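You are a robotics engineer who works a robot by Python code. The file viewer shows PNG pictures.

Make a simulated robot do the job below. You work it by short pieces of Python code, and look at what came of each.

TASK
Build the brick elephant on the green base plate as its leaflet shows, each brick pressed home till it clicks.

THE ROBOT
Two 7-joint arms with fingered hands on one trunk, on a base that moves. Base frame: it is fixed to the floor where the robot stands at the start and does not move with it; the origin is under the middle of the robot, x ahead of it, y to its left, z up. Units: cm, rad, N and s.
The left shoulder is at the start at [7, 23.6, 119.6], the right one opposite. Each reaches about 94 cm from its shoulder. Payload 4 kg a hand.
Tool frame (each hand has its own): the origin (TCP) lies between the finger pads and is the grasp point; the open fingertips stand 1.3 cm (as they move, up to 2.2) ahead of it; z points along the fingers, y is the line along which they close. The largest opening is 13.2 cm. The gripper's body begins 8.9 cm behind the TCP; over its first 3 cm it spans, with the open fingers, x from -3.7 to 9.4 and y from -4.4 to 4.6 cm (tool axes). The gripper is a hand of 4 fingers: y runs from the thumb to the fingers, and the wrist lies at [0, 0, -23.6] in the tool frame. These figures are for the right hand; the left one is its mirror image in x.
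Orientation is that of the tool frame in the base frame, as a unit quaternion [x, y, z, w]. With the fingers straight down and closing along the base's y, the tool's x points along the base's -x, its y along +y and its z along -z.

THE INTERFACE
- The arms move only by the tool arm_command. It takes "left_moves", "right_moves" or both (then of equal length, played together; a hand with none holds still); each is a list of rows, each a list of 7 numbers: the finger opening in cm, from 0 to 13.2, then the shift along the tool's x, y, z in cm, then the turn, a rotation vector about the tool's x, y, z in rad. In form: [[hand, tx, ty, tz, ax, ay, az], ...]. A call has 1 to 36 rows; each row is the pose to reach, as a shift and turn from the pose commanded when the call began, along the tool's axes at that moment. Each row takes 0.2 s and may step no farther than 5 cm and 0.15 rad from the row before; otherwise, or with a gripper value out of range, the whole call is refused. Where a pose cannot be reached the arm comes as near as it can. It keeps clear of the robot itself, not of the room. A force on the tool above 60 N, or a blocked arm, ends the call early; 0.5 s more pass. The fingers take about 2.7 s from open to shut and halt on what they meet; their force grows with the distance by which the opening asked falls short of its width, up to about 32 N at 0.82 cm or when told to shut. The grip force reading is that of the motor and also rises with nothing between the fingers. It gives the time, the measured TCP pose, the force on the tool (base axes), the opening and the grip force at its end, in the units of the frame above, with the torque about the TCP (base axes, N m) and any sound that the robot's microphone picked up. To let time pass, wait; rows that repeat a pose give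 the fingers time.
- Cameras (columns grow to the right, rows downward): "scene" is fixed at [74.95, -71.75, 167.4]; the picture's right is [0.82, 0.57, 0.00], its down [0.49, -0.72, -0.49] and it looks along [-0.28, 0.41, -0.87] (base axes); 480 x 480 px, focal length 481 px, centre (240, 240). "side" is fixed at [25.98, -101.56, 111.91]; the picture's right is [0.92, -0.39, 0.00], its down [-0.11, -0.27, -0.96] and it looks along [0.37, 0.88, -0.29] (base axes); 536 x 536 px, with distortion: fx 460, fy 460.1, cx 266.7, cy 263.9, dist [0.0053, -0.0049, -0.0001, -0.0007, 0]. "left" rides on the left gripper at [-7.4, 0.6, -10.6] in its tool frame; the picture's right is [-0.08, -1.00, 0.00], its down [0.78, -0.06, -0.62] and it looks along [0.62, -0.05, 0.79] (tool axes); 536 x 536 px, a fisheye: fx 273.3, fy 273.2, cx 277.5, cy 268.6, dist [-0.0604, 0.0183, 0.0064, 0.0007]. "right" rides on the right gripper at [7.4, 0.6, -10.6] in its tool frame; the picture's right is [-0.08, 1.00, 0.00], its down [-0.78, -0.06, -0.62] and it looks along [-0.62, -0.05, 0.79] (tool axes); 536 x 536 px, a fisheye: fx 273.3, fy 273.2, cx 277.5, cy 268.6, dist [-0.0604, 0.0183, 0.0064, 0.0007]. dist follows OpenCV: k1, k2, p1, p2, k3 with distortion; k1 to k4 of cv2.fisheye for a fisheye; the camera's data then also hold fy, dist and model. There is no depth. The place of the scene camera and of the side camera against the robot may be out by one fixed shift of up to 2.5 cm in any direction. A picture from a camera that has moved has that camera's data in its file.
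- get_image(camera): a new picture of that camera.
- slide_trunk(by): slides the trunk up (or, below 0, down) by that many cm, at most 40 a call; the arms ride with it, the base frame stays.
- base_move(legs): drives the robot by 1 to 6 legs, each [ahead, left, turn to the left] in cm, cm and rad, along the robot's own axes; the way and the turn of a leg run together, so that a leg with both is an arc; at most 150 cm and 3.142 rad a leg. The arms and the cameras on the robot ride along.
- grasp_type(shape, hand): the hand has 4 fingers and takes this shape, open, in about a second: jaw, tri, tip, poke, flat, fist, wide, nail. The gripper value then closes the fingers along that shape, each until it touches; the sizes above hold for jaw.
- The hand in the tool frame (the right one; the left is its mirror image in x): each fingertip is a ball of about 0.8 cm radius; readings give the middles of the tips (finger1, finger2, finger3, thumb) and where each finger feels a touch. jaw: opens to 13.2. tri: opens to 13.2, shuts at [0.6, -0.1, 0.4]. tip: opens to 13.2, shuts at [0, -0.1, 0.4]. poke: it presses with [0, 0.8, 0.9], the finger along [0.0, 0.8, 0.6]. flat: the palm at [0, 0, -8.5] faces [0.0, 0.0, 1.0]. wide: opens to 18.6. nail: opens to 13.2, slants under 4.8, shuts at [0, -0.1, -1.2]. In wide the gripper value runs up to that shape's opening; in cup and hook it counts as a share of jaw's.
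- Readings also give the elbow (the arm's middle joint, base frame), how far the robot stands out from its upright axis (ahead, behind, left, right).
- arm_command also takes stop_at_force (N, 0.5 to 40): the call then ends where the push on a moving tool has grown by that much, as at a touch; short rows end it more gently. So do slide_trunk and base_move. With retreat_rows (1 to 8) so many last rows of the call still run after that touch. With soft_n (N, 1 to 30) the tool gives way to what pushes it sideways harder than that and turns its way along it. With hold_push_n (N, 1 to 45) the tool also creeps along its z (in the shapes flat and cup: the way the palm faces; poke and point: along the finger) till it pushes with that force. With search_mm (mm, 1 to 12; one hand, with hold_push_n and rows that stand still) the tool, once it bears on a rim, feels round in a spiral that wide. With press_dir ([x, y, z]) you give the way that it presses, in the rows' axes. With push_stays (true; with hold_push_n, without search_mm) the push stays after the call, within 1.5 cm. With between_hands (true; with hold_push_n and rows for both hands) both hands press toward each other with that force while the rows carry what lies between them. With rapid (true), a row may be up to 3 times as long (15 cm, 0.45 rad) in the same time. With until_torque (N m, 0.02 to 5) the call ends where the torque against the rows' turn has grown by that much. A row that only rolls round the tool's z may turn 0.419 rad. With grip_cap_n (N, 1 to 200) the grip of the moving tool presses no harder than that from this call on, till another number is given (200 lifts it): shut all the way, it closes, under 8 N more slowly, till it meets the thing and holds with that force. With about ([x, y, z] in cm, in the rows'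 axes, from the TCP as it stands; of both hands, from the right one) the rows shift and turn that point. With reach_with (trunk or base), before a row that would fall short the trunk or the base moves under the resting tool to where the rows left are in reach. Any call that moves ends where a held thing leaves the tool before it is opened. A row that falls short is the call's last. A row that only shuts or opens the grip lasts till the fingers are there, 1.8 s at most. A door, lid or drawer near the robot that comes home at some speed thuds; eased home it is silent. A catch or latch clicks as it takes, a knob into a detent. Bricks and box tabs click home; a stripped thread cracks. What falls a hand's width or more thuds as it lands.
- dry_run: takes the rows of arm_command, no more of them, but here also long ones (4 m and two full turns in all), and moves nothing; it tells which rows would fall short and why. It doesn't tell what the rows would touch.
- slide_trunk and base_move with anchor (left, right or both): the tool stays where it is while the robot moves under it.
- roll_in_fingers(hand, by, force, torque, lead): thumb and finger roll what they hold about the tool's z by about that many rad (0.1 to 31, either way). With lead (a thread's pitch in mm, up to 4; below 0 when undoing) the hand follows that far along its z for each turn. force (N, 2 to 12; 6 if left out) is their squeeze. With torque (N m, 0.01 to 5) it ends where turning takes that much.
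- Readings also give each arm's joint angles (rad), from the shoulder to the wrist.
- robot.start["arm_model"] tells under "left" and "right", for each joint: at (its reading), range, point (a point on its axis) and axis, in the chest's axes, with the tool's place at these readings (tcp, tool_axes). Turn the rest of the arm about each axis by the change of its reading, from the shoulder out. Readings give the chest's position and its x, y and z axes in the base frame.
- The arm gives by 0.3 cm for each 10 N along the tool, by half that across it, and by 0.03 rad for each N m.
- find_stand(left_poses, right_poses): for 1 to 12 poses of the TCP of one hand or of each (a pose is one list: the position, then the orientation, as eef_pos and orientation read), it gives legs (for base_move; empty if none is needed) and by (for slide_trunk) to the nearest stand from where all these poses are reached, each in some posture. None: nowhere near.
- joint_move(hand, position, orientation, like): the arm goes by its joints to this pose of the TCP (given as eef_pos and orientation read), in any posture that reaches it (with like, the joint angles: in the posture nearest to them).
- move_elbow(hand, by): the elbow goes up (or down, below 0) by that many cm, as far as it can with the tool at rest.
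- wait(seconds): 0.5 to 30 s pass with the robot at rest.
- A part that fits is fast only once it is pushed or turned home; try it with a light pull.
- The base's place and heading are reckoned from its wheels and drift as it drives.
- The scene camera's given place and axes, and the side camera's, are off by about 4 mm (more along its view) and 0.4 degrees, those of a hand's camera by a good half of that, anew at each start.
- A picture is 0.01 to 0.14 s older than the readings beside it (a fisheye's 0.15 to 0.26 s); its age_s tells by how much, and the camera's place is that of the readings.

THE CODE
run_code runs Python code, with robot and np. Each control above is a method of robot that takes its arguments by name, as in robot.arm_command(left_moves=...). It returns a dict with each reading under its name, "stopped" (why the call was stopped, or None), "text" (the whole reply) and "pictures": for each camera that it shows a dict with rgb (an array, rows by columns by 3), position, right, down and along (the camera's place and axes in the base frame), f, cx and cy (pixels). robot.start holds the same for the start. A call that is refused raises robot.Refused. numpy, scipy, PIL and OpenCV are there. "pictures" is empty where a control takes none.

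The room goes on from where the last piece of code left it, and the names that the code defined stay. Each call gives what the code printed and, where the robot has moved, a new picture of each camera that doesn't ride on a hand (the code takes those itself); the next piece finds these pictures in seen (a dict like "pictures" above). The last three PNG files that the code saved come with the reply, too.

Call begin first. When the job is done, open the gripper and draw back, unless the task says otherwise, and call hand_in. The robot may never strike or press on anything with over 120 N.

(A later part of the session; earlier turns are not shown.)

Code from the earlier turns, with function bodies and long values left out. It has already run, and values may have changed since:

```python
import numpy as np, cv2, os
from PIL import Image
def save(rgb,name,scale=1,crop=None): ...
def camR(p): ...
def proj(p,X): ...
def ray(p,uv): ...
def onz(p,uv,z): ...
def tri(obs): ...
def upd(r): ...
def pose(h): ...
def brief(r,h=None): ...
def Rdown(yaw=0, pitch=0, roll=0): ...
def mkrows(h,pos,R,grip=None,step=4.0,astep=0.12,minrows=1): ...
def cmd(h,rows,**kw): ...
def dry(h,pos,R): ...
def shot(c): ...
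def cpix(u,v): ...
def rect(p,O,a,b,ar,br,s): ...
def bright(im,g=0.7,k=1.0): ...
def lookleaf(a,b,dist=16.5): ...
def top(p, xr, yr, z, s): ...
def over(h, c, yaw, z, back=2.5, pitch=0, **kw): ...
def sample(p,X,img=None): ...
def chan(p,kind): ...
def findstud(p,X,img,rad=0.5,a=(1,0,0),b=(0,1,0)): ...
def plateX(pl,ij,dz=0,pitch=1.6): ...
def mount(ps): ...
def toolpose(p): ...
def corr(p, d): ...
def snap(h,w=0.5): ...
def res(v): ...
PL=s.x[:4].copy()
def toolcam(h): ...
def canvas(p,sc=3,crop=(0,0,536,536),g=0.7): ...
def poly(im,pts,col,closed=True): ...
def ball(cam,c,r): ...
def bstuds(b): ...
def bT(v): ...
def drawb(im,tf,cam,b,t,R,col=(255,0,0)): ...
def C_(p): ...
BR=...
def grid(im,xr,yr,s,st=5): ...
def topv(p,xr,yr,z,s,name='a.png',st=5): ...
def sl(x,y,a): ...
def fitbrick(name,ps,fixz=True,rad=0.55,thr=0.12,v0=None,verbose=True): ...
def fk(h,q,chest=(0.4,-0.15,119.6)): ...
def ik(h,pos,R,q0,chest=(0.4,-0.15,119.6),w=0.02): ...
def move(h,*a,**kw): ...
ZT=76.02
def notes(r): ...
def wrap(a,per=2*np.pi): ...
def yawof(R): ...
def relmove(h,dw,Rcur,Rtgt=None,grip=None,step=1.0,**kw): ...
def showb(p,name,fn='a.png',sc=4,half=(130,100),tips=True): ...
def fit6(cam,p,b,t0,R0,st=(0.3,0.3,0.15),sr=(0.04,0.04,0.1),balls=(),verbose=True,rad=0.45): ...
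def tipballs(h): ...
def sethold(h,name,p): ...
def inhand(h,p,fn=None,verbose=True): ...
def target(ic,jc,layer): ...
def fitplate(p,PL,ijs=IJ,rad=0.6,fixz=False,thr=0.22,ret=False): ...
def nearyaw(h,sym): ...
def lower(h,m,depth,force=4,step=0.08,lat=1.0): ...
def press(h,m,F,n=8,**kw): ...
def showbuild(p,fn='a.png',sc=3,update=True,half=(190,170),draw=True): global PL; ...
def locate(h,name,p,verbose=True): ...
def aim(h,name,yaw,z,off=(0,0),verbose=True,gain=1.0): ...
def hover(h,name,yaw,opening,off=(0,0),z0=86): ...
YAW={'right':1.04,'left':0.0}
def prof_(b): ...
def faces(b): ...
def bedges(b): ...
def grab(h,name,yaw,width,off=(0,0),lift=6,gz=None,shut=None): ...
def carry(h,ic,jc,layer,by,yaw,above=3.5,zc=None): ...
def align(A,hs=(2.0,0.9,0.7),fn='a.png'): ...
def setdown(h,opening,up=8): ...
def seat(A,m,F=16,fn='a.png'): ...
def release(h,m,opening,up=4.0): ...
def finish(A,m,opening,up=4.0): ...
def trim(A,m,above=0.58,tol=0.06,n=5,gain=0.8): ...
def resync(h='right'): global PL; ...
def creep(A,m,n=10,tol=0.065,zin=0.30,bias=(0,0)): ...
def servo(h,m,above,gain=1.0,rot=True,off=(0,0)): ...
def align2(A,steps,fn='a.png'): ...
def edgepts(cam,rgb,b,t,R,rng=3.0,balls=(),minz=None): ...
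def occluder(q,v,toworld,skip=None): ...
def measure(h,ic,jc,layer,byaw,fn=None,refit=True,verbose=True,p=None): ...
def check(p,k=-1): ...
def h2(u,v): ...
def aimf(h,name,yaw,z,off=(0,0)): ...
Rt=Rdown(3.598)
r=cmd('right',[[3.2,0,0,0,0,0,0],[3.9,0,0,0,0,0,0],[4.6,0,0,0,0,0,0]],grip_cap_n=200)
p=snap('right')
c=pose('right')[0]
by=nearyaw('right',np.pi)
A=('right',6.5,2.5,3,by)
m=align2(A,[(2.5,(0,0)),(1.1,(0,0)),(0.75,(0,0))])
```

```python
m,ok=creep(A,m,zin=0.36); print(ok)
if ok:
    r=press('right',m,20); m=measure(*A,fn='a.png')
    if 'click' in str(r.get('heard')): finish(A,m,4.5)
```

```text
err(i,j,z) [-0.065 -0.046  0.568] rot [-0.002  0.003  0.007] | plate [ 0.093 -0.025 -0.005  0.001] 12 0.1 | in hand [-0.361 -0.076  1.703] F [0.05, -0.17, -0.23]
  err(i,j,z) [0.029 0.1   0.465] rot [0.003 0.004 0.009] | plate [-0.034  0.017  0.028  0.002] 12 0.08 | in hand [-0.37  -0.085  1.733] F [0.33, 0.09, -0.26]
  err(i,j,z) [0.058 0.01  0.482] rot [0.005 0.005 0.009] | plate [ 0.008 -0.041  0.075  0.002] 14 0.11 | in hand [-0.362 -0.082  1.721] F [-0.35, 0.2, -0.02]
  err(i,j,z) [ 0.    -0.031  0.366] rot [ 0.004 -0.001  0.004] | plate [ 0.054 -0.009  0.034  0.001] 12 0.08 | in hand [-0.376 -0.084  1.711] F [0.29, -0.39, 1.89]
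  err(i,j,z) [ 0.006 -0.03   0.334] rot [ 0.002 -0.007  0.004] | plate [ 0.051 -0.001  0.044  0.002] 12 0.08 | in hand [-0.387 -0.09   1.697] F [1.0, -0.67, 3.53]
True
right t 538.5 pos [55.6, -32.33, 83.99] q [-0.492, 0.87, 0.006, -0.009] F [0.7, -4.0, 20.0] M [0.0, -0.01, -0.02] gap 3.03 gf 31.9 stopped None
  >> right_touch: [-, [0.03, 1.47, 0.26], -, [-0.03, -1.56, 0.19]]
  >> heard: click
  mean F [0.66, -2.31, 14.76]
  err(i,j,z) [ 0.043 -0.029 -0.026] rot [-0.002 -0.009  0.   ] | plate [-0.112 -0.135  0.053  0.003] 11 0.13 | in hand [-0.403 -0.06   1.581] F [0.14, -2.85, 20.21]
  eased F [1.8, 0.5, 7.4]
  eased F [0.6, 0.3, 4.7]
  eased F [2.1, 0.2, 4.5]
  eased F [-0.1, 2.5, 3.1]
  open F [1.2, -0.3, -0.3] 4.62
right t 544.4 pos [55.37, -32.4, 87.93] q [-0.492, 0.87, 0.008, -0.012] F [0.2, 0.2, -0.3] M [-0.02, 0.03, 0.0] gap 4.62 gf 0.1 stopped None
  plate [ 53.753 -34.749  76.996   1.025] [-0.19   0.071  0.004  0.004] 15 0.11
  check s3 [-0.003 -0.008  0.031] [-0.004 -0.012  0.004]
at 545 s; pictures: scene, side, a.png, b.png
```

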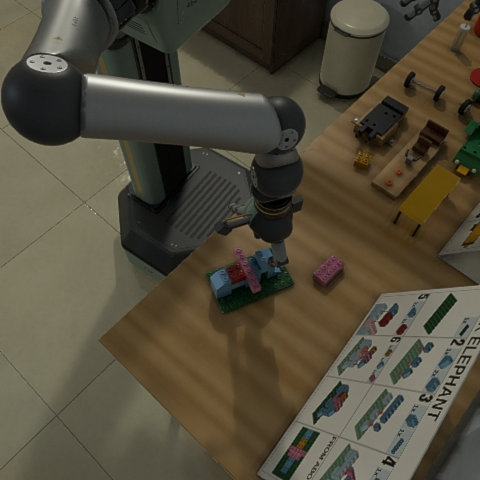

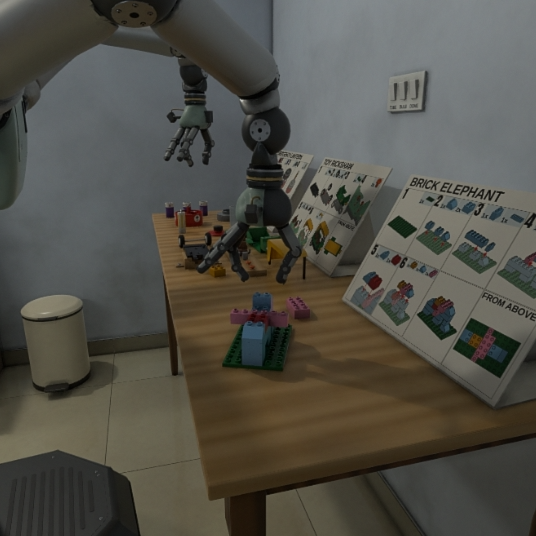

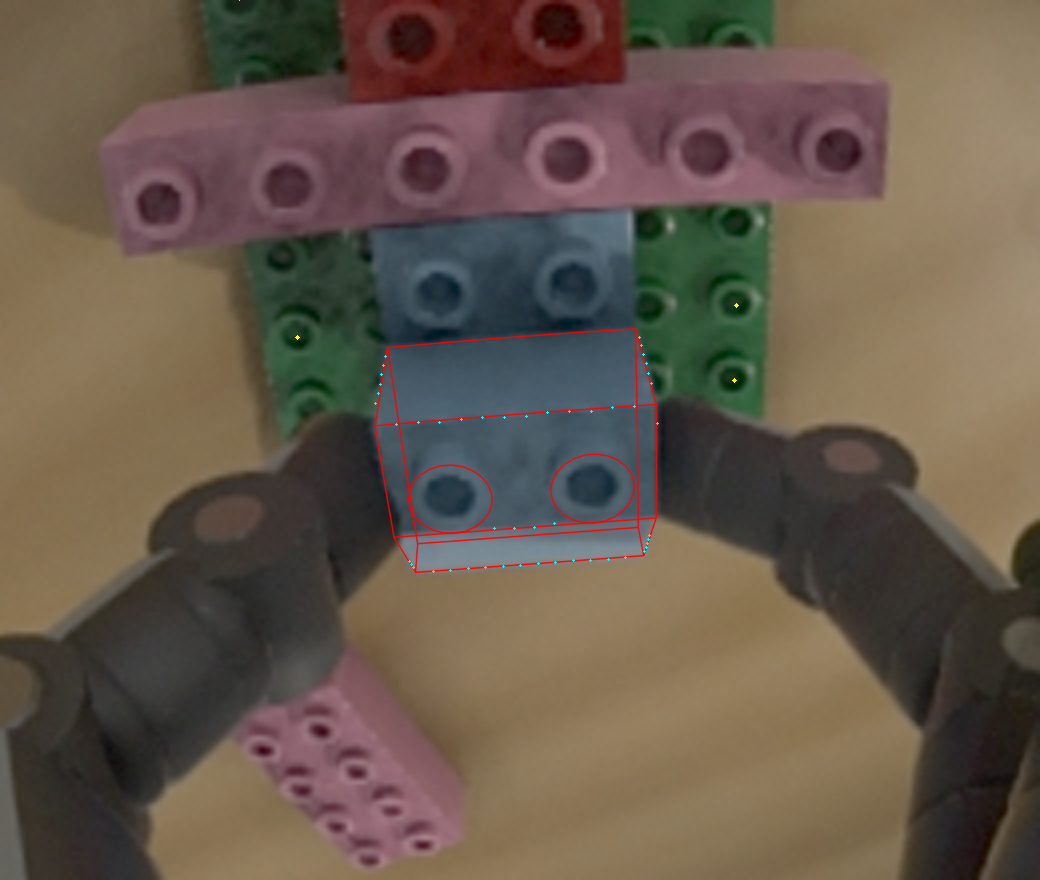

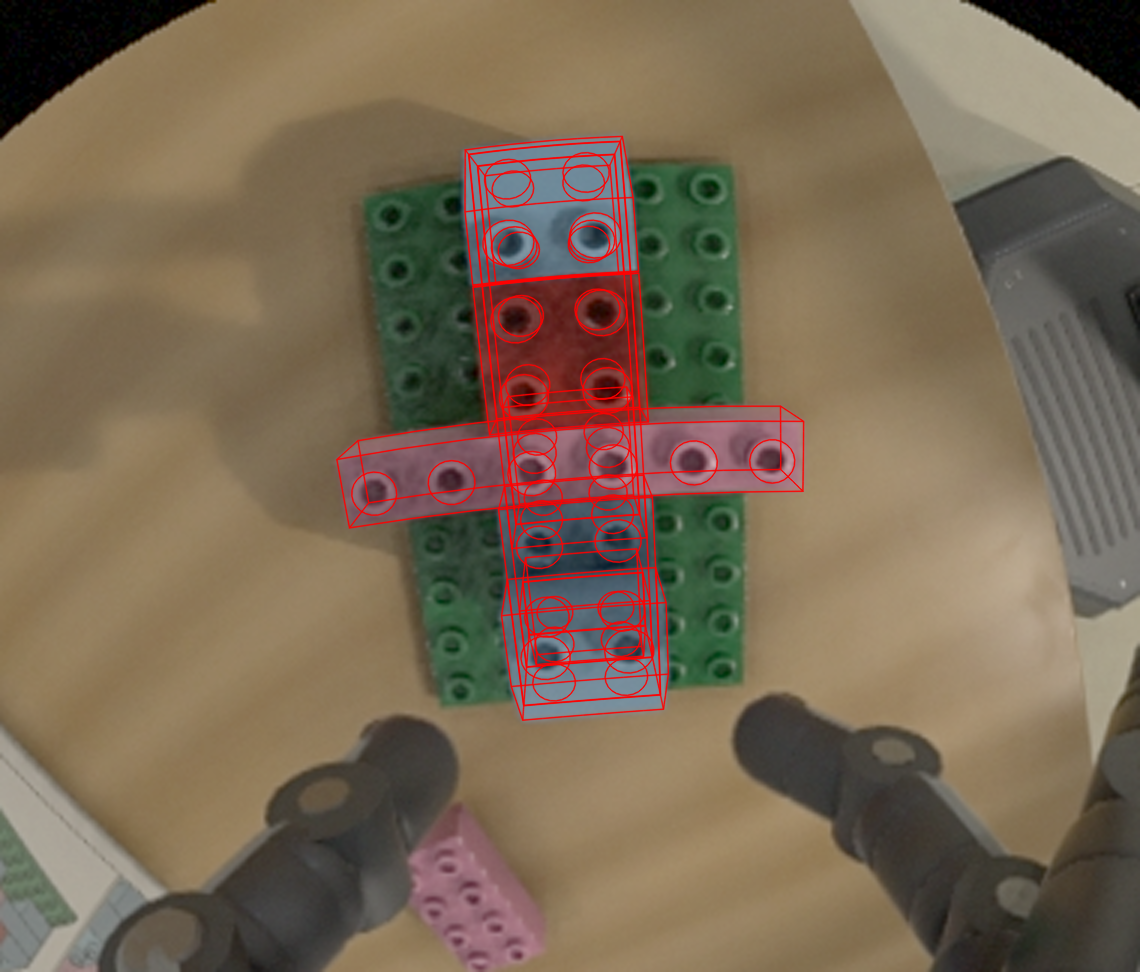

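```python
move('right',pose('right')[0]+[0,0,3],Rdown(1.02))
BR['p24']['v']=np.array([66.35,-24.05,ZT,-0.177])
hover('right','p24',-0.177,7.7,(0.1,0),z0=91)
```

```text
right t 545.7 pos [55.51, -32.48, 90.78] q [-0.489, 0.872, 0.003, 0.001] F [-0.1, -0.1, -0.3] M [-0.01, -0.03, 0.01] gap 4.62 gf 0.1 stopped None
right t 548.7 pos [66.47, -23.95, 91.22] q [0.09, 0.996, -0.001, -0.002] F [-0.5, -0.1, -0.7] M [-0.02, 0.0, 0.01] gap 7.54 gf 0.1 stopped None
[1.997, 0.545, -2.105, 1.463, -1.309, 0.391, 1.052]
   p24 [ 66.329 -24.145  76.02   -0.176] z 75.95 edges 108
   aim d [ -0.01   -0.122 -10.753] dyaw 0.001
   p24 [ 66.437 -24.207  76.02   -0.179] z 75.86 edges 97
   aim d [ 0.158  0.003 -0.416] dyaw -0.001
at 553 s; pictures: scene, side, a.png
```

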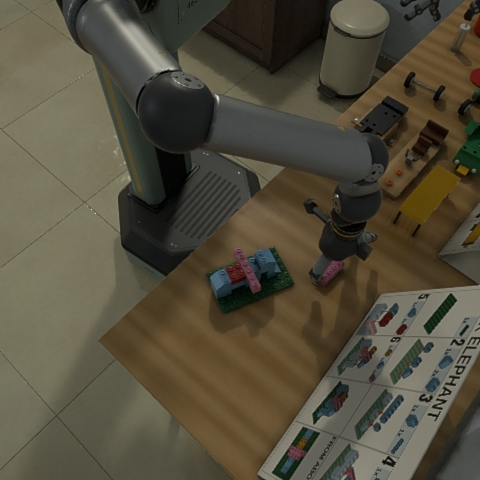

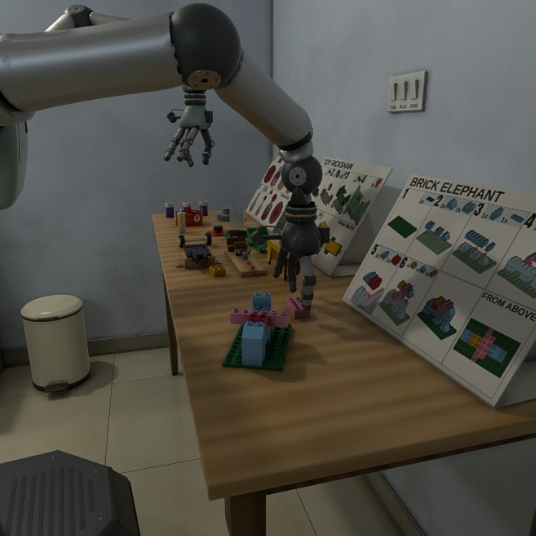

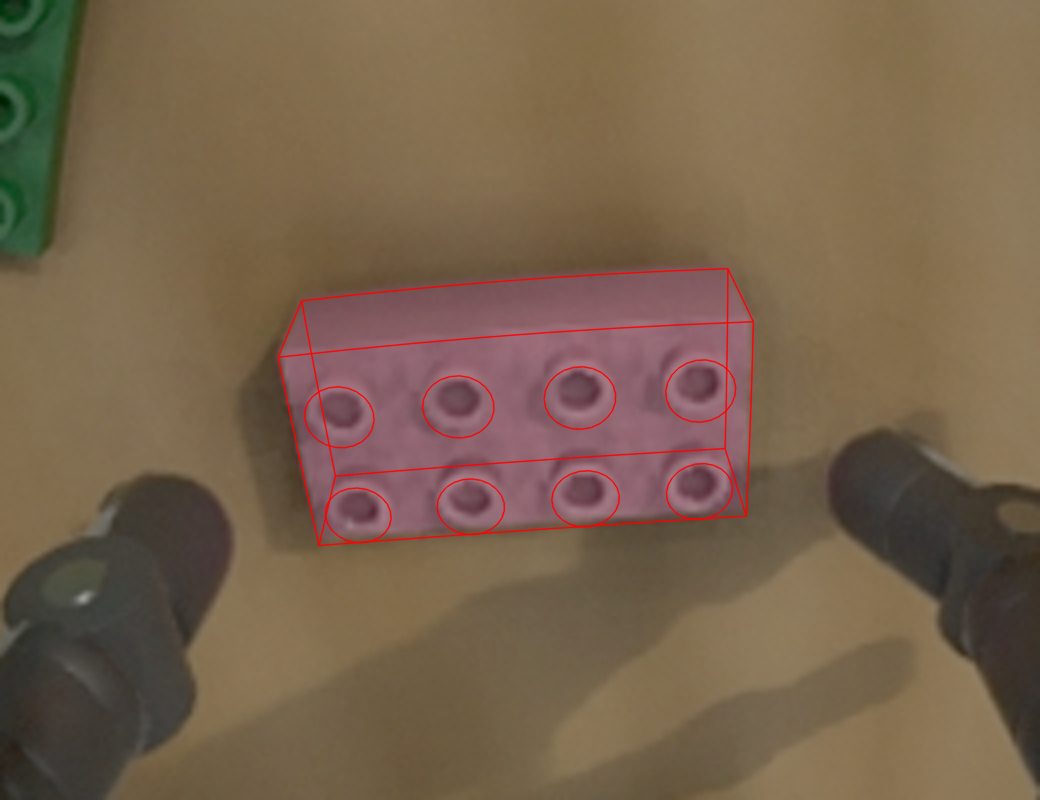

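```python
aim('right','p24',-0.177,ZT+3.5,(0.05,0))
grab('right','p24',-0.177,6.4,(0.05,0),lift=11,gz=2.03,shut=4.7)
Image.open('a.png').save('c.png')
carry('right',4.3,2.5,3,0,PL[3])
by=nearyaw('right',np.pi); A=('right',4.5,2.5,3,by); print(by)
m=align2(A,[(3.0,(-0.35,0)),(2.5,(-0.3,0)),(1.2,(-0.3,0)),(0.8,(-0.1,0))])
```

```text
p24 [ 66.365 -24.1    76.02   -0.179] z 75.88 edges 97
   aim d [-0.173  0.094 -0.535] dyaw -0.001
   p24 [ 66.401 -24.061  76.02   -0.182] z 75.94 edges 96
   aim d [ 0.034 -0.043 -0.91 ] dyaw -0.003
   p24 [ 66.359 -23.937  76.02   -0.178] z 75.94 edges 97
   aim d [ 0.005 -0.055 -0.533] dyaw -0.001
  grip point in tool [0.018 0.08  2.105] F [-0.12, 0.21, 0.0]
right t 559.8 pos [66.45, -24.31, 78.01] q [0.089, 0.996, -0.002, 0.002] F [0.0, -0.3, -0.1] M [0.02, -0.03, 0.01] gap 5.64 gf 32.0 stopped None
  >> right_touch: [-, [0.07, 3.33, 0.52], -, [-0.01, -3.19, 0.27]]
[[2.32, 8.75, -0.2], [-0.07, 3.55, 0.5], [-2.31, 8.73, -0.03], [-0.02, -3.81, 0.34]]
right t 562.4 pos [66.42, -24.49, 88.95] q [0.089, 0.996, -0.002, 0.002] F [0.4, 0.5, -0.3] M [0.05, -0.03, -0.04] gap 5.64 gf 31.5 stopped None
  fit6 t [0.061 0.017 2.063] drot [0.015 0.014 0.003] studs 8 edges 77 rms 0.73 sd [0.011 0.005 0.019 0.006 0.004 0.004]
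  in hand: up axis in tool [-0.018  0.01  -1.   ] x axis [-1.    -0.006  0.017]
right t 566.1 pos [53.69, -34.74, 89.11] q [-0.489, 0.872, 0.003, 0.001] F [0.0, -0.5, -0.3] M [0.0, -0.02, 0.02] gap 5.64 gf 32.7 stopped None
  >> right_touch: [-, [0.05, 3.23, 0.51], -, [-0.05, -3.21, 0.29]]
[2.224, 0.993, -2.313, 1.972, -1.276, 0.246, -0.134]
-0.0
  err(i,j,z) [-0.103  0.176  4.842] rot [-0.003  0.001 -0.009] | plate [ 0.092 -0.049 -0.018  0.002] 11 0.09 | in hand [0.058 0.013 2.044] F [0.39, 0.04, -0.05]
  err(i,j,z) [-0.299  0.034  3.093] rot [-0.001  0.002  0.002] | plate [-0.006 -0.006 -0.001  0.001] 10 0.06 | in hand [0.059 0.015 2.04 ] F [0.17, -0.32, 0.2]
  err(i,j,z) [-0.221 -0.077  2.467] rot [-0.002  0.001  0.001] | plate [ 0.122 -0.029 -0.059 -0.   ] 8 0.09 | in hand [0.055 0.016 2.048] F [0.0, -0.13, 0.03]
  err(i,j,z) [-0.412  0.084  1.277] rot [-0.003  0.001  0.001] | plate [ 0.099 -0.146  0.007  0.   ] 11 0.07 | in hand [0.056 0.016 2.036] F [-0.23, 0.12, -0.39]
  err(i,j,z) [0.016 0.112 0.773] rot [ 0.006  0.003 -0.004] | plate [ 0.026 -0.142  0.174 -0.   ] 10 0.08 | in hand [0.066 0.017 2.033] F [-0.11, -0.41, 0.08]
at 573 s; pictures: scene, side, c.png, a.png
```

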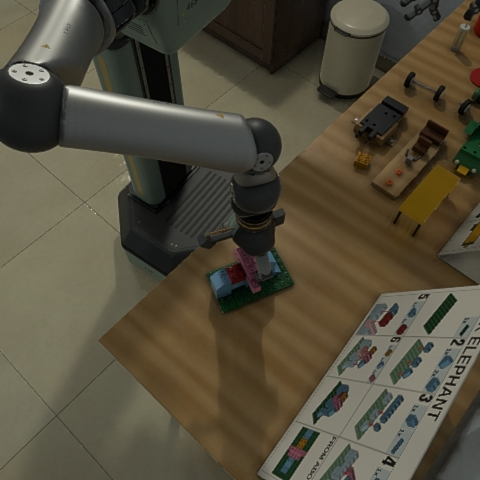

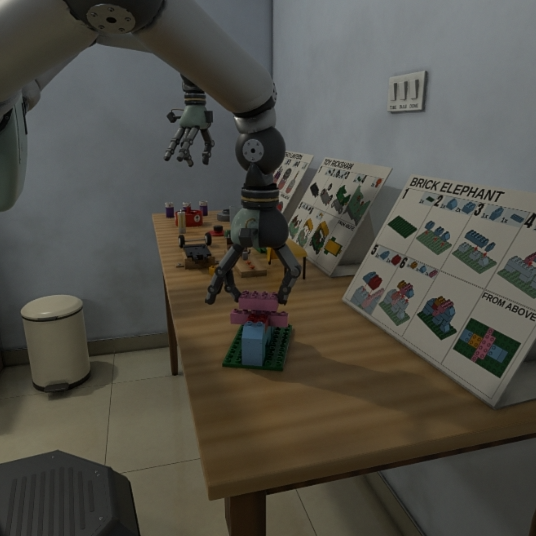

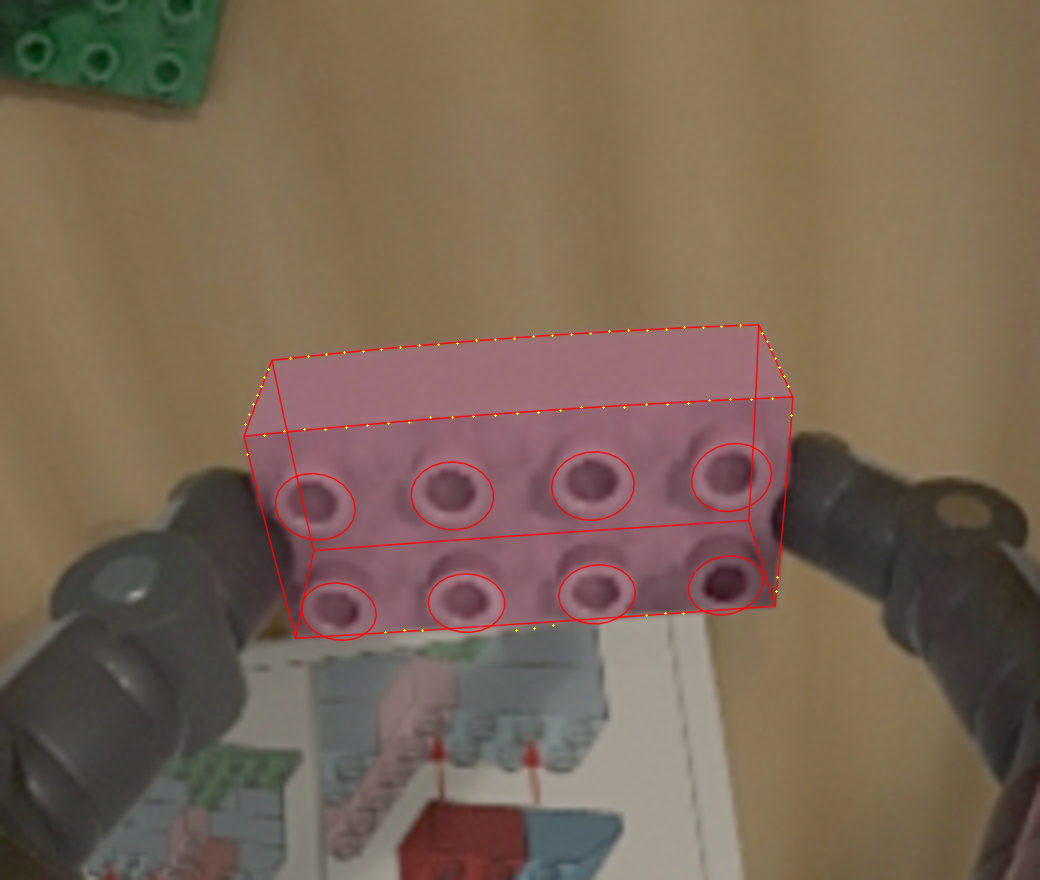

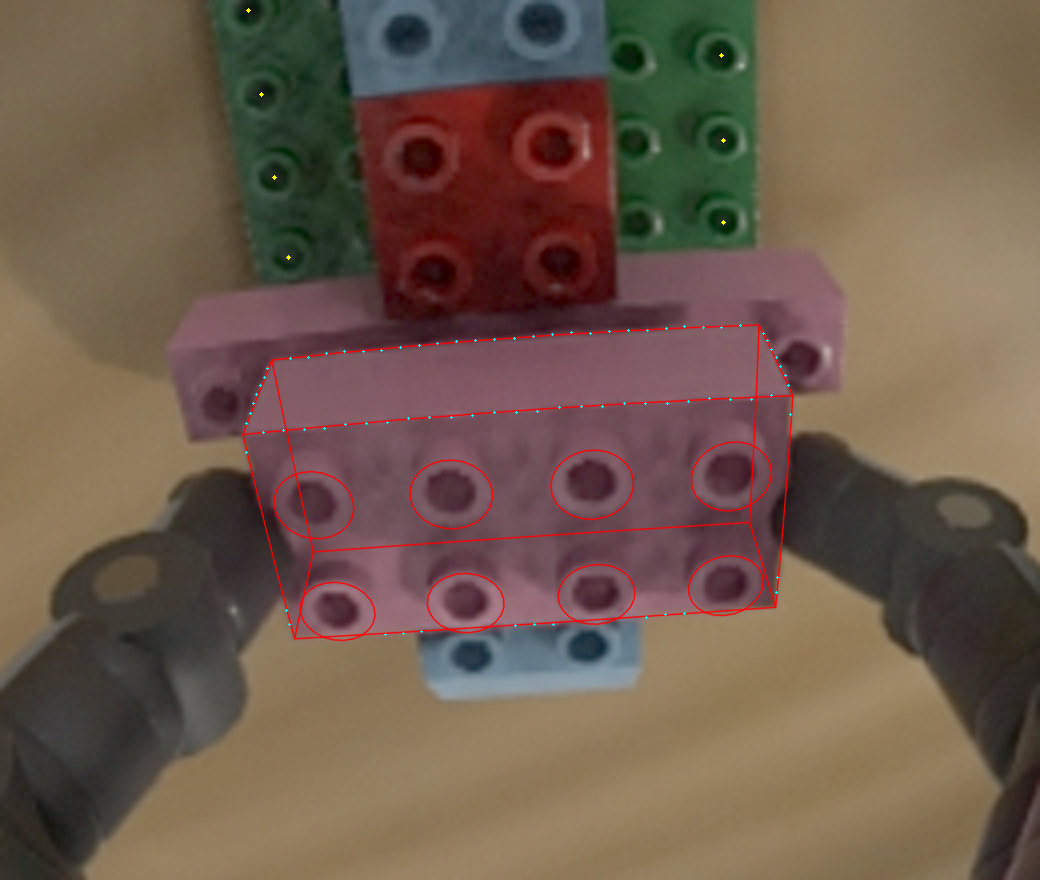

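```python
m,ok=creep(A,m,zin=0.35); print(ok)
if ok:
    r=press('right',m,25); m=measure(*A,fn='a.png')
    if 'click' in str(r.get('heard')): finish(A,m,7.6)
```

```text
err(i,j,z) [-0.06   0.038  0.79 ] rot [ 0.004 -0.    -0.004] | plate [ 0.03  -0.061  0.1    0.001] 10 0.05 | in hand [0.062 0.015 2.034] F [0.17, 0.32, -0.13]
  err(i,j,z) [-0.053 -0.025  0.676] rot [ 0.005  0.001 -0.003] | plate [ 0.102 -0.114  0.019 -0.001] 10 0.08 | in hand [0.059 0.016 2.031] F [-0.14, -0.11, 0.25]
  err(i,j,z) [0.018 0.048 0.489] rot [ 0.007 -0.001 -0.004] | plate [ 0.111 -0.045  0.055  0.001] 10 0.07 | in hand [0.061 0.016 2.03 ] F [-0.05, -0.22, 0.27]
  err(i,j,z) [ 0.034 -0.017  0.32 ] rot [ 0.004  0.012 -0.001] | plate [-0.035 -0.083 -0.03  -0.003] 10 0.1 | in hand [0.079 0.019 2.024] F [-0.45, -0.33, 0.41]
True
right t 579.3 pos [54.01, -34.91, 84.13] q [-0.49, 0.872, 0.004, 0.0] F [-3.3, -3.2, 25.0] M [-0.02, 0.04, 0.03] gap 5.69 gf 32.4 stopped None
  >> right_touch: [-, [0.0, 3.32, 0.44], -, [-0.02, -3.09, 0.2]]
  >> heard: click
  mean F [-1.61, -2.67, 17.99]
  err(i,j,z) [ 0.02  -0.011 -0.074] rot [-0.001  0.019  0.001] | plate [ 0.1   -0.001  0.138 -0.004] 10 0.05 | in hand [0.123 0.121 1.863] F [-2.45, -4.07, 24.52]
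  eased F [-1.2, -1.3, 9.7]
  eased F [-0.8, -0.7, 4.0]
  eased F [0.3, -0.9, 3.4]
  open F [1.0, -0.3, 0.5] 7.73
right t 584.7 pos [53.9, -34.78, 88.05] q [-0.49, 0.872, 0.006, -0.001] F [0.2, -0.2, 0.5] M [-0.04, -0.01, -0.01] gap 7.69 gf 0.1 stopped None
  plate [ 53.664 -34.755  77.096   1.022] [-0.089 -0.006  0.104 -0.003] 9 0.07
  check p24 [ 0.011 -0.032 -0.049] [-0.005  0.005  0.001]
at 585 s; pictures: scene, side, a.png, b.png
```

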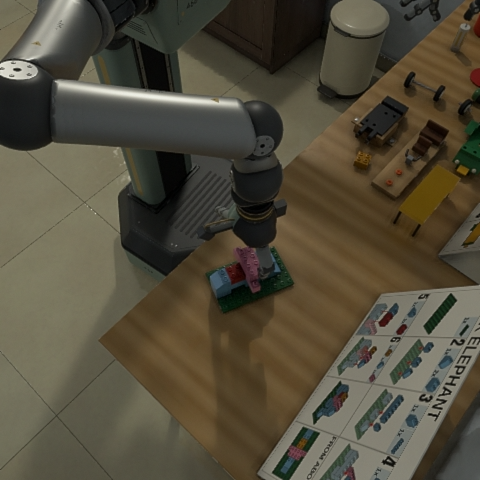

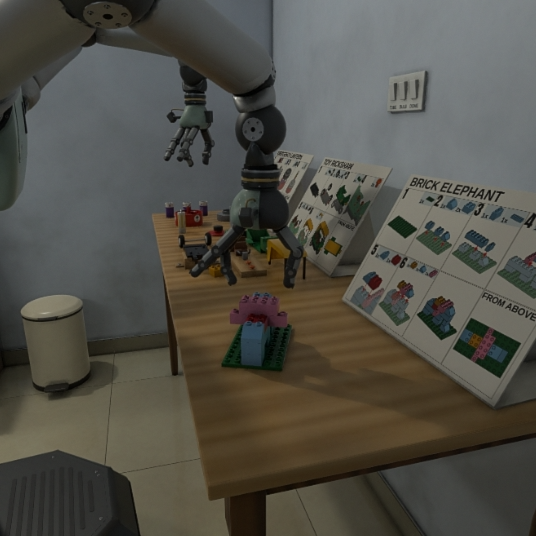

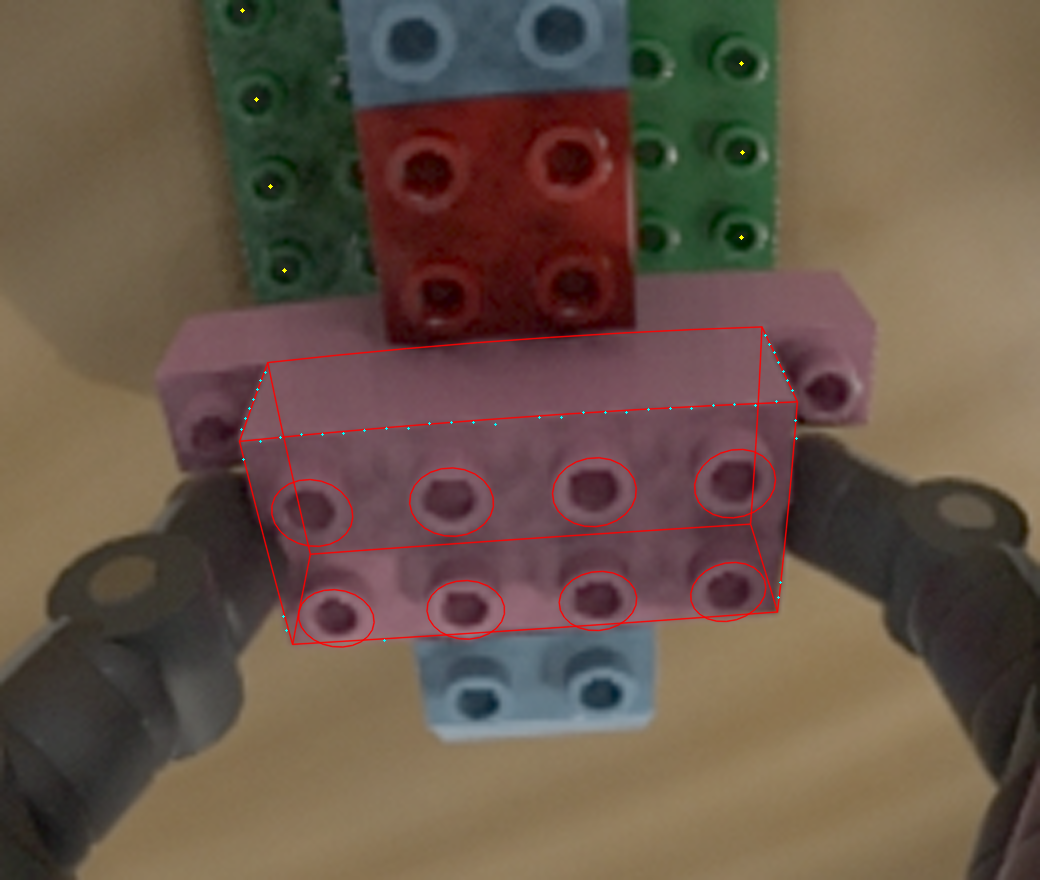

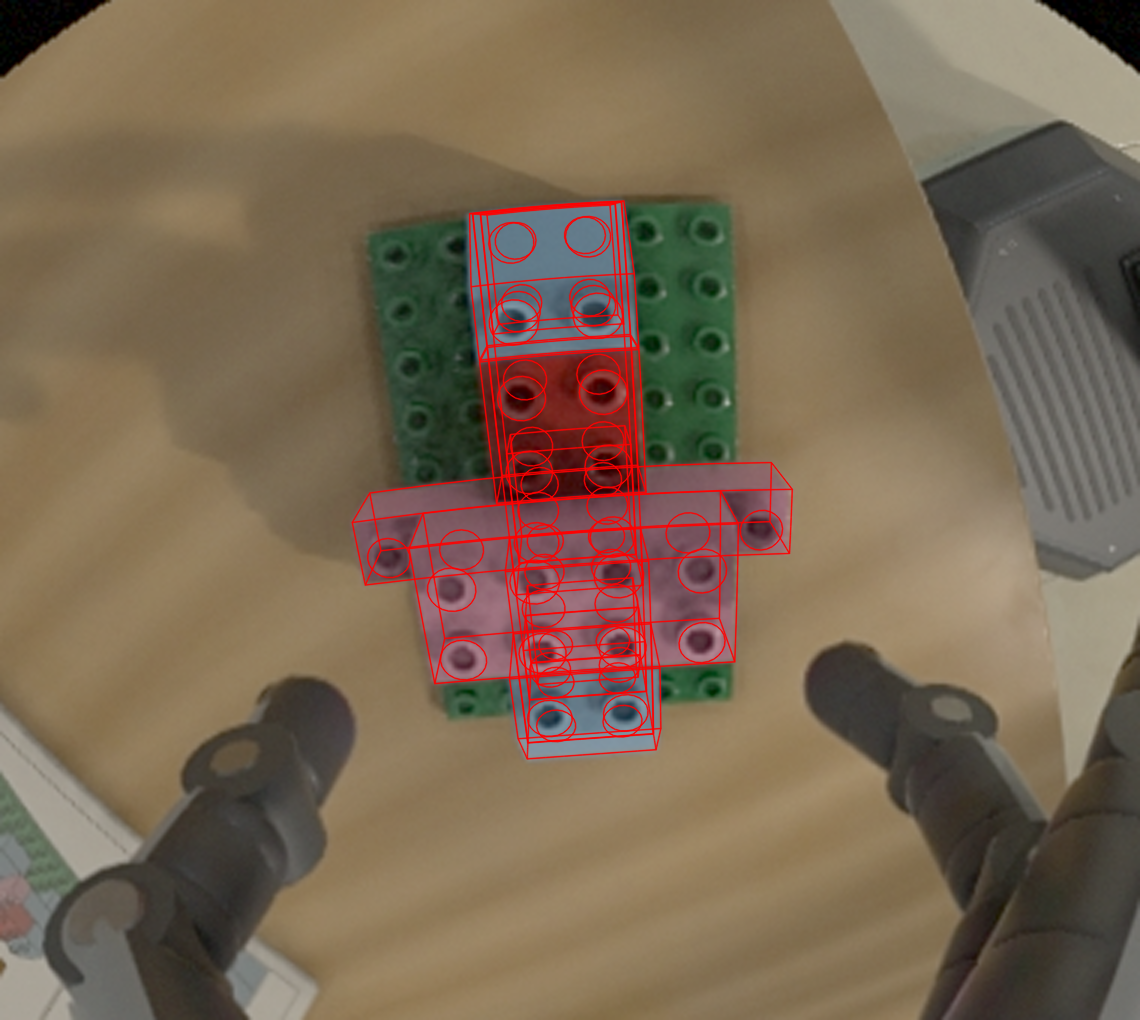

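```python
move('right',pose('right')[0]+[0,0,3],Rdown(1.02))
BR['yel']['v']=np.array([58.7,5.8,ZT,0.143])
move('right',[56,-15,91],Rdown(1.5),grip=4.4); YAW['right']=1.5
r=dry('right',[58.7,5.8,90],Rdown(1.71)); r2=dry('right',[58.7,5.8,77.8],Rdown(1.71))
if 'every row' in r['text'] and 'every row' in r2['text']:
    move('right',[58.7,5.8,89],Rdown(1.71)); YAW['right']=1.71
    p=aimf('right','yel',1.71,ZT+7); p=aimf('right','yel',1.71,ZT+4.2)
    p=snap('right'); locate('right','yel',p); showb(p,'yel',half=(230,170),sc=2.5)
```

```text
right t 586.0 pos [53.93, -34.54, 91.2] q [-0.49, 0.872, 0.0, 0.003] F [-0.5, 0.3, -0.2] M [-0.01, 0.01, 0.0] gap 7.69 gf 0.0 stopped None
right t 588.1 pos [55.85, -15.22, 90.7] q [-0.681, 0.732, -0.001, -0.003] F [-0.1, 0.6, 0.7] M [0.04, 0.01, 0.0] gap 4.49 gf 0.1 stopped None
every row is in reach
right fingertips at the last pose, as now bent (base frame): [[49.5, 2.1, 91.0], [55.9, 5.3, 89.7], [48.7, 6.6, 91.1], [62.1, 6.2, 89.9]]
every row is in reach
right fingertips at the last pose, as now bent (base frame): [[49.5, 2.1, 78.8], [55.9, 5.3, 77.5], [48.7, 6.6, 78.9], [62.1, 6.2, 77.7]]
right t 590.0 pos [58.87, 5.79, 88.87] q [0.753, -0.658, 0.0, -0.001] F [0.2, -0.1, -0.3] M [-0.02, -0.01, -0.04] gap 4.49 gf 0.2 stopped None
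   yel [58.602  5.757 76.02   0.141] z 75.95 edges 69
   aim d [-0.367 -0.088 -5.922] dyaw 0.008
   yel [58.623  5.753 76.02   0.144] z 75.9 edges 67
   aim d [-0.001  0.194 -2.963] dyaw 0.002
   yel [58.757  5.853 76.02   0.145] z 75.91 edges 66
at 597 s; pictures: scene, side, a.png
```

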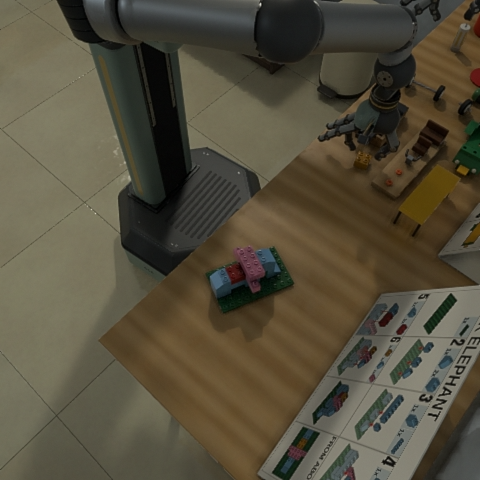

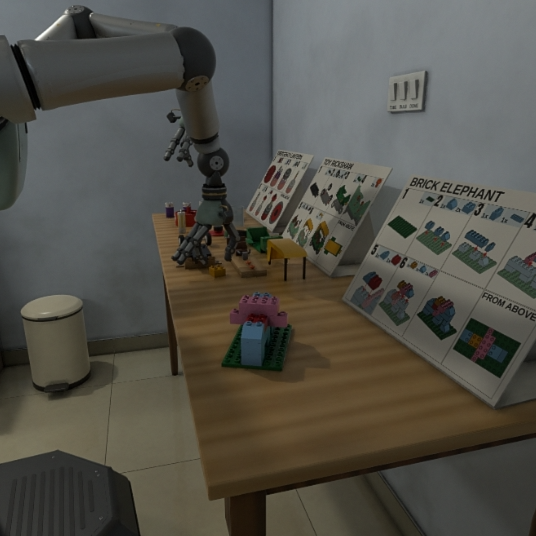

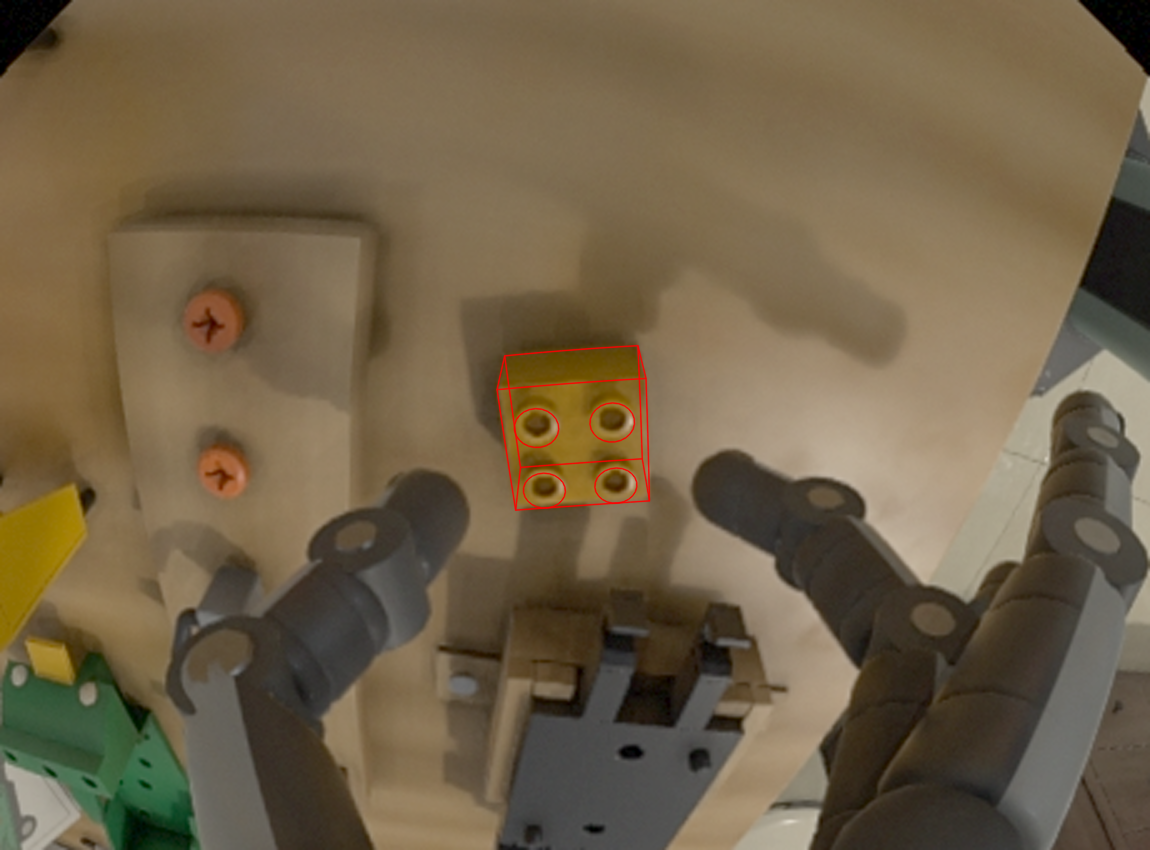

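```python
aim('right','yel',1.71,ZT+3.5)
grab('right','yel',1.71,3.2,lift=12,gz=1.85,shut=1.5)
Image.open('a.png').save('c.png')
carry('right',2.3,2.5,3,0,PL[3])
by=nearyaw('right',np.pi/2); A=('right',2.5,2.5,3,by); print(by)
m=align2(A,[(3.0,(-0.35,0)),(2.5,(-0.3,0)),(1.2,(-0.3,0)),(0.8,(-0.12,0))])
```

```text
yel [58.757  5.849 76.02   0.146] z 75.91 edges 65
   aim d [-0.027 -0.043 -0.977] dyaw 0.002
   yel [58.784  5.9   76.02   0.143] z 75.93 edges 63
   aim d [ 0.094  0.013 -0.941] dyaw -0.009
   yel [58.611  5.795 76.02   0.146] z 75.93 edges 59
   aim d [ 0.054  0.082 -0.657] dyaw 0.001
  grip point in tool [0.052 0.105 1.719] F [-0.18, 0.39, 0.19]
  grip point in tool [ 0.026 -0.087  1.928] F [0.16, -0.03, -0.27]
right t 604.6 pos [58.61, 5.86, 77.85] q [0.756, -0.654, 0.0, -0.002] F [0.6, -0.1, 0.5] M [0.02, 0.0, 0.02] gap 2.85 gf 31.9 stopped None
  >> right_touch: [-, [0.0, 1.53, 0.46], -, [0.0, -1.68, 0.26]]
[[2.29, 8.39, 0.17], [-0.08, 1.98, 0.36], [-2.3, 8.45, 0.16], [-0.01, -2.37, 0.23]]
right t 607.4 pos [58.58, 5.73, 89.94] q [0.756, -0.654, 0.0, -0.002] F [0.4, 0.4, -0.6] M [0.0, -0.02, 0.02] gap 2.85 gf 31.5 stopped None
  fit6 t [-0.058 -0.094  1.881] drot [ 0.023 -0.02   0.001] studs 4 edges 47 rms 0.48 sd [0.018 0.006 0.029 0.007 0.006 0.005]
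  in hand: up axis in tool [ 0.018  0.021 -1.   ] x axis [ 0.003 -1.    -0.021]
right t 612.0 pos [51.46, -37.7, 89.26] q [-0.488, 0.873, -0.001, -0.002] F [0.0, -0.7, 0.6] M [0.01, 0.0, -0.03] gap 2.84 gf 32.0 stopped None
  >> right_touch: [-, [-0.01, 1.46, 0.4], -, [0.01, -1.73, 0.18]]
[2.218, 1.117, -2.257, 2.007, -1.379, 0.199, -0.204]
-1.5707963267948966
  err(i,j,z) [-0.44   0.212  5.012] rot [-0.028 -0.005 -0.001] | plate [ 0.064  0.059 -0.013  0.   ] 13 0.06 | in hand [-0.023 -0.102  1.858] F [0.41, -0.1, -0.01]
  err(i,j,z) [-0.349  0.1    3.068] rot [ 0.004 -0.006  0.001] | plate [ 0.003  0.075  0.062 -0.001] 11 0.08 | in hand [ 0.003 -0.094  1.82 ] F [-0.24, -0.12, 0.08]
  err(i,j,z) [-0.235  0.026  2.486] rot [-0.005  0.004 -0.003] | plate [ 0.052 -0.02   0.051 -0.002] 11 0.07 | in hand [-0.003 -0.108  1.832] F [-0.13, -0.16, -0.07]
  err(i,j,z) [-0.405  0.015  1.039] rot [-0.     0.006  0.001] | plate [ 0.003  0.012 -0.028 -0.001] 11 0.08 | in hand [ 0.013 -0.098  1.803] F [-0.11, -0.14, 0.1]
  err(i,j,z) [-0.045  0.074  0.789] rot [ 0.006 -0.004  0.   ] | plate [ 0.099 -0.075  0.175 -0.001] 11 0.08 | in hand [ 0.023 -0.097  1.793] F [-0.18, -0.03, -0.3]
at 618 s; pictures: scene, side, c.png, a.png
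```

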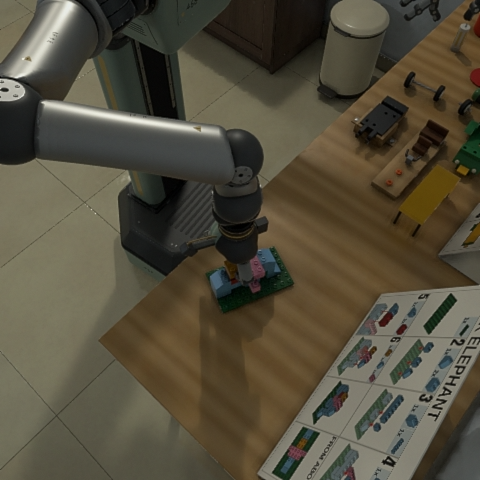

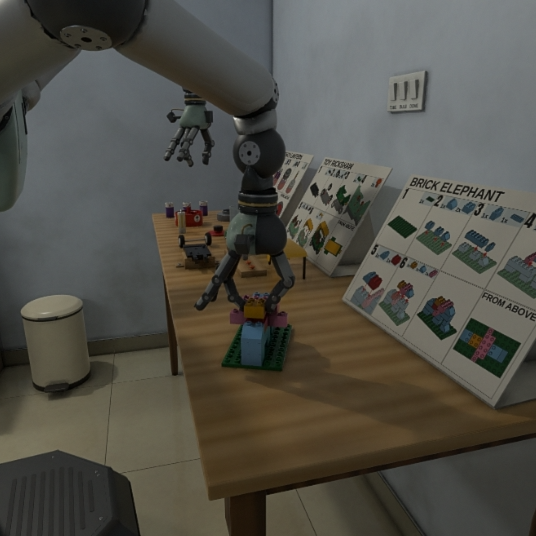

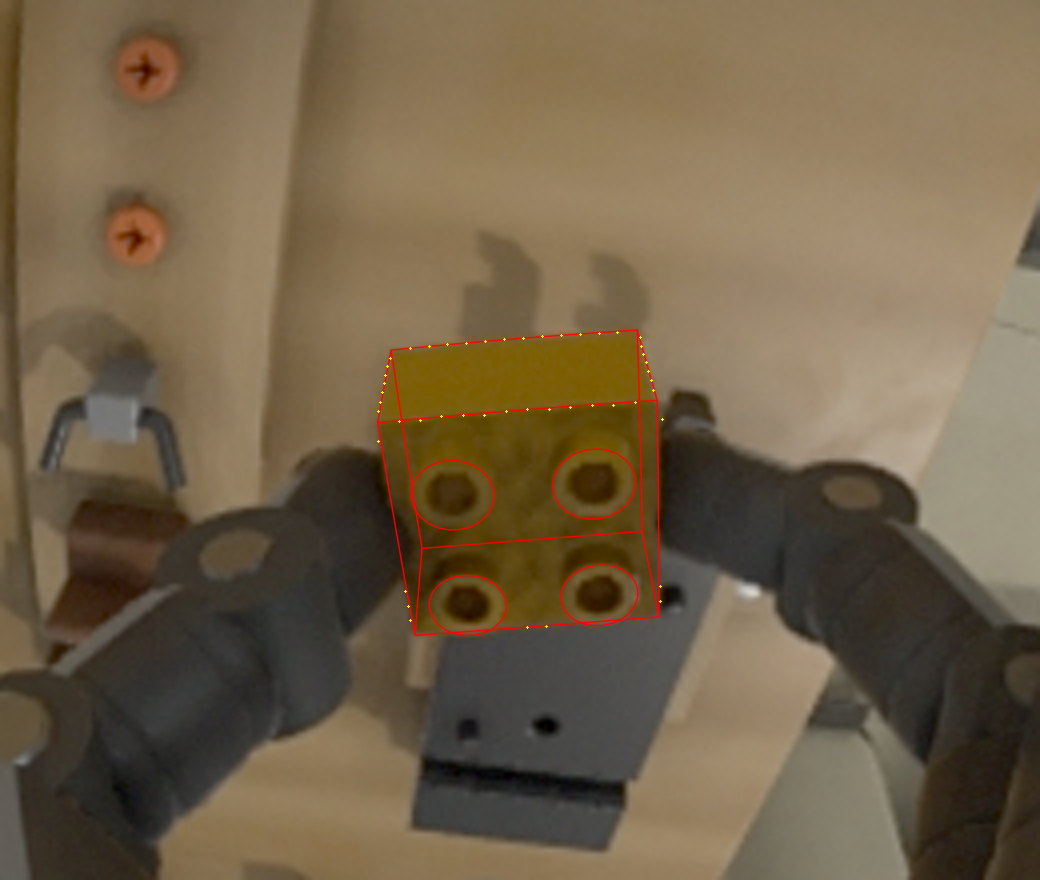

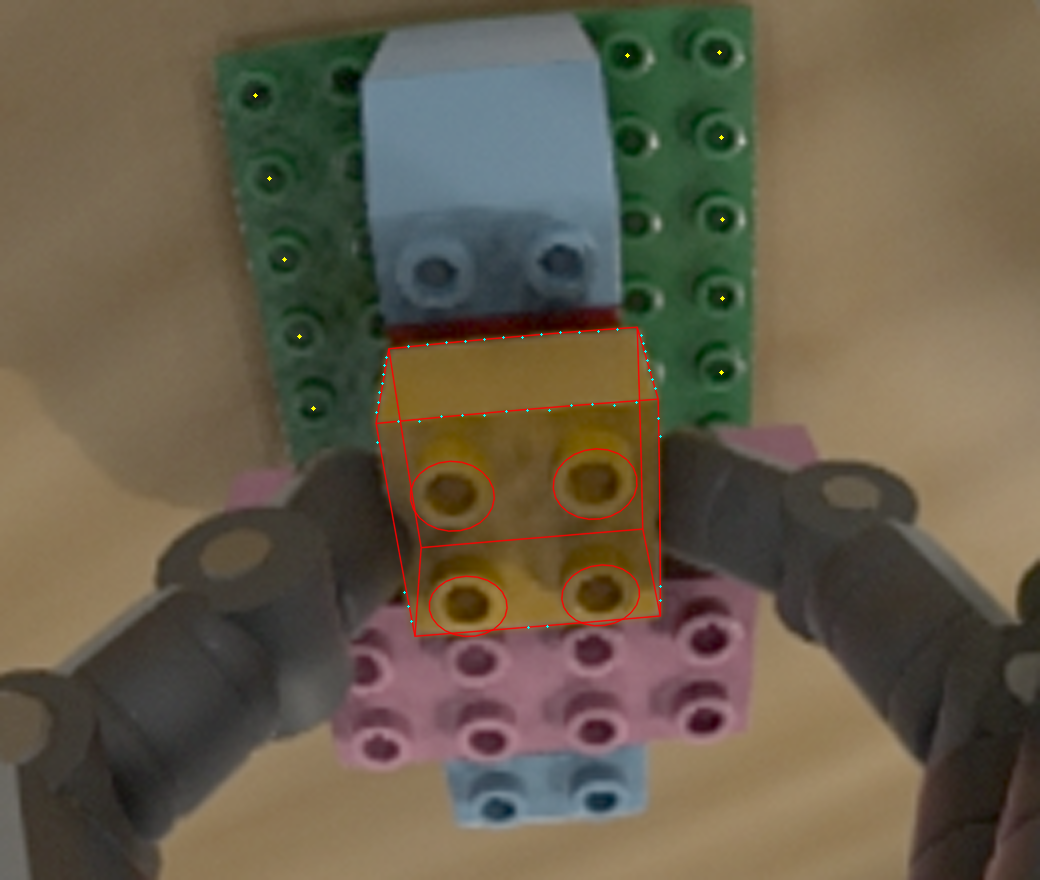

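```python
m,ok=creep(A,m,zin=0.35); print(ok)
if ok:
    r=press('right',m,19); m=measure(*A,fn='a.png')
    if 'click' in str(r.get('heard')): finish(A,m,4.5)
```

```text
err(i,j,z) [-0.034 -0.041  0.801] rot [ 0.008 -0.004  0.   ] | plate [ 0.045 -0.06   0.15   0.001] 10 0.08 | in hand [ 0.022 -0.093  1.796] F [-0.12, 0.05, 0.04]
  err(i,j,z) [-0.065 -0.02   0.602] rot [ 0.009 -0.006  0.001] | plate [ 0.152 -0.    -0.005 -0.001] 10 0.05 | in hand [ 0.016 -0.094  1.798] F [-0.15, 0.07, -0.47]
  err(i,j,z) [-0.004 -0.041  0.606] rot [ 0.009 -0.005  0.001] | plate [ 0.151 -0.004  0.005 -0.001] 11 0.1 | in hand [ 0.019 -0.093  1.795] F [-0.06, 0.31, -0.32]
  err(i,j,z) [0.044 0.045 0.436] rot [ 0.006 -0.004  0.001] | plate [ 0.081 -0.088  0.036 -0.001] 11 0.04 | in hand [ 0.016 -0.094  1.796] F [0.16, 0.26, -0.04]
  err(i,j,z) [ 0.035 -0.033  0.308] rot [ 0.005 -0.01   0.001] | plate [ 0.046 -0.185 -0.011 -0.003] 11 0.08 | in hand [ 0.005 -0.1    1.797] F [0.68, 0.46, 0.61]
True
right t 625.2 pos [52.11, -37.58, 83.99] q [-0.488, 0.873, 0.01, -0.007] F [-1.5, -2.4, 18.1] M [0.0, -0.02, 0.03] gap 2.88 gf 31.4 stopped None
  >> right_touch: [-, [-0.05, 1.45, 0.45], -, [0.04, -1.61, 0.25]]
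  >> heard: click
  mean F [-0.69, -1.4, 13.85]
  err(i,j,z) [ 0.027 -0.026 -0.053] rot [-0.001  0.006  0.002] | plate [ 0.056 -0.103  0.012 -0.003] 11 0.07 | in hand [ 0.048 -0.062  1.674] F [-1.55, -2.12, 17.98]
  eased F [0.0, -3.8, 11.4]
  eased F [-1.5, -0.4, 5.4]
  eased F [0.2, 0.0, 1.2]
  open F [0.3, -0.1, -0.2] 4.57
right t 630.9 pos [51.9, -37.64, 88.0] q [-0.488, 0.873, 0.014, -0.009] F [-0.8, 0.1, -0.3] M [-0.03, 0.01, -0.01] gap 4.57 gf 0.1 stopped None
  plate [ 53.68  -34.857  77.066   1.019] [ 0.016 -0.102  0.075 -0.003] 11 0.04
  check yel [-0.057 -0.037  0.007] [-0.004  0.027 -0.005]
at 631 s; pictures: scene, side, a.png, b.png
```

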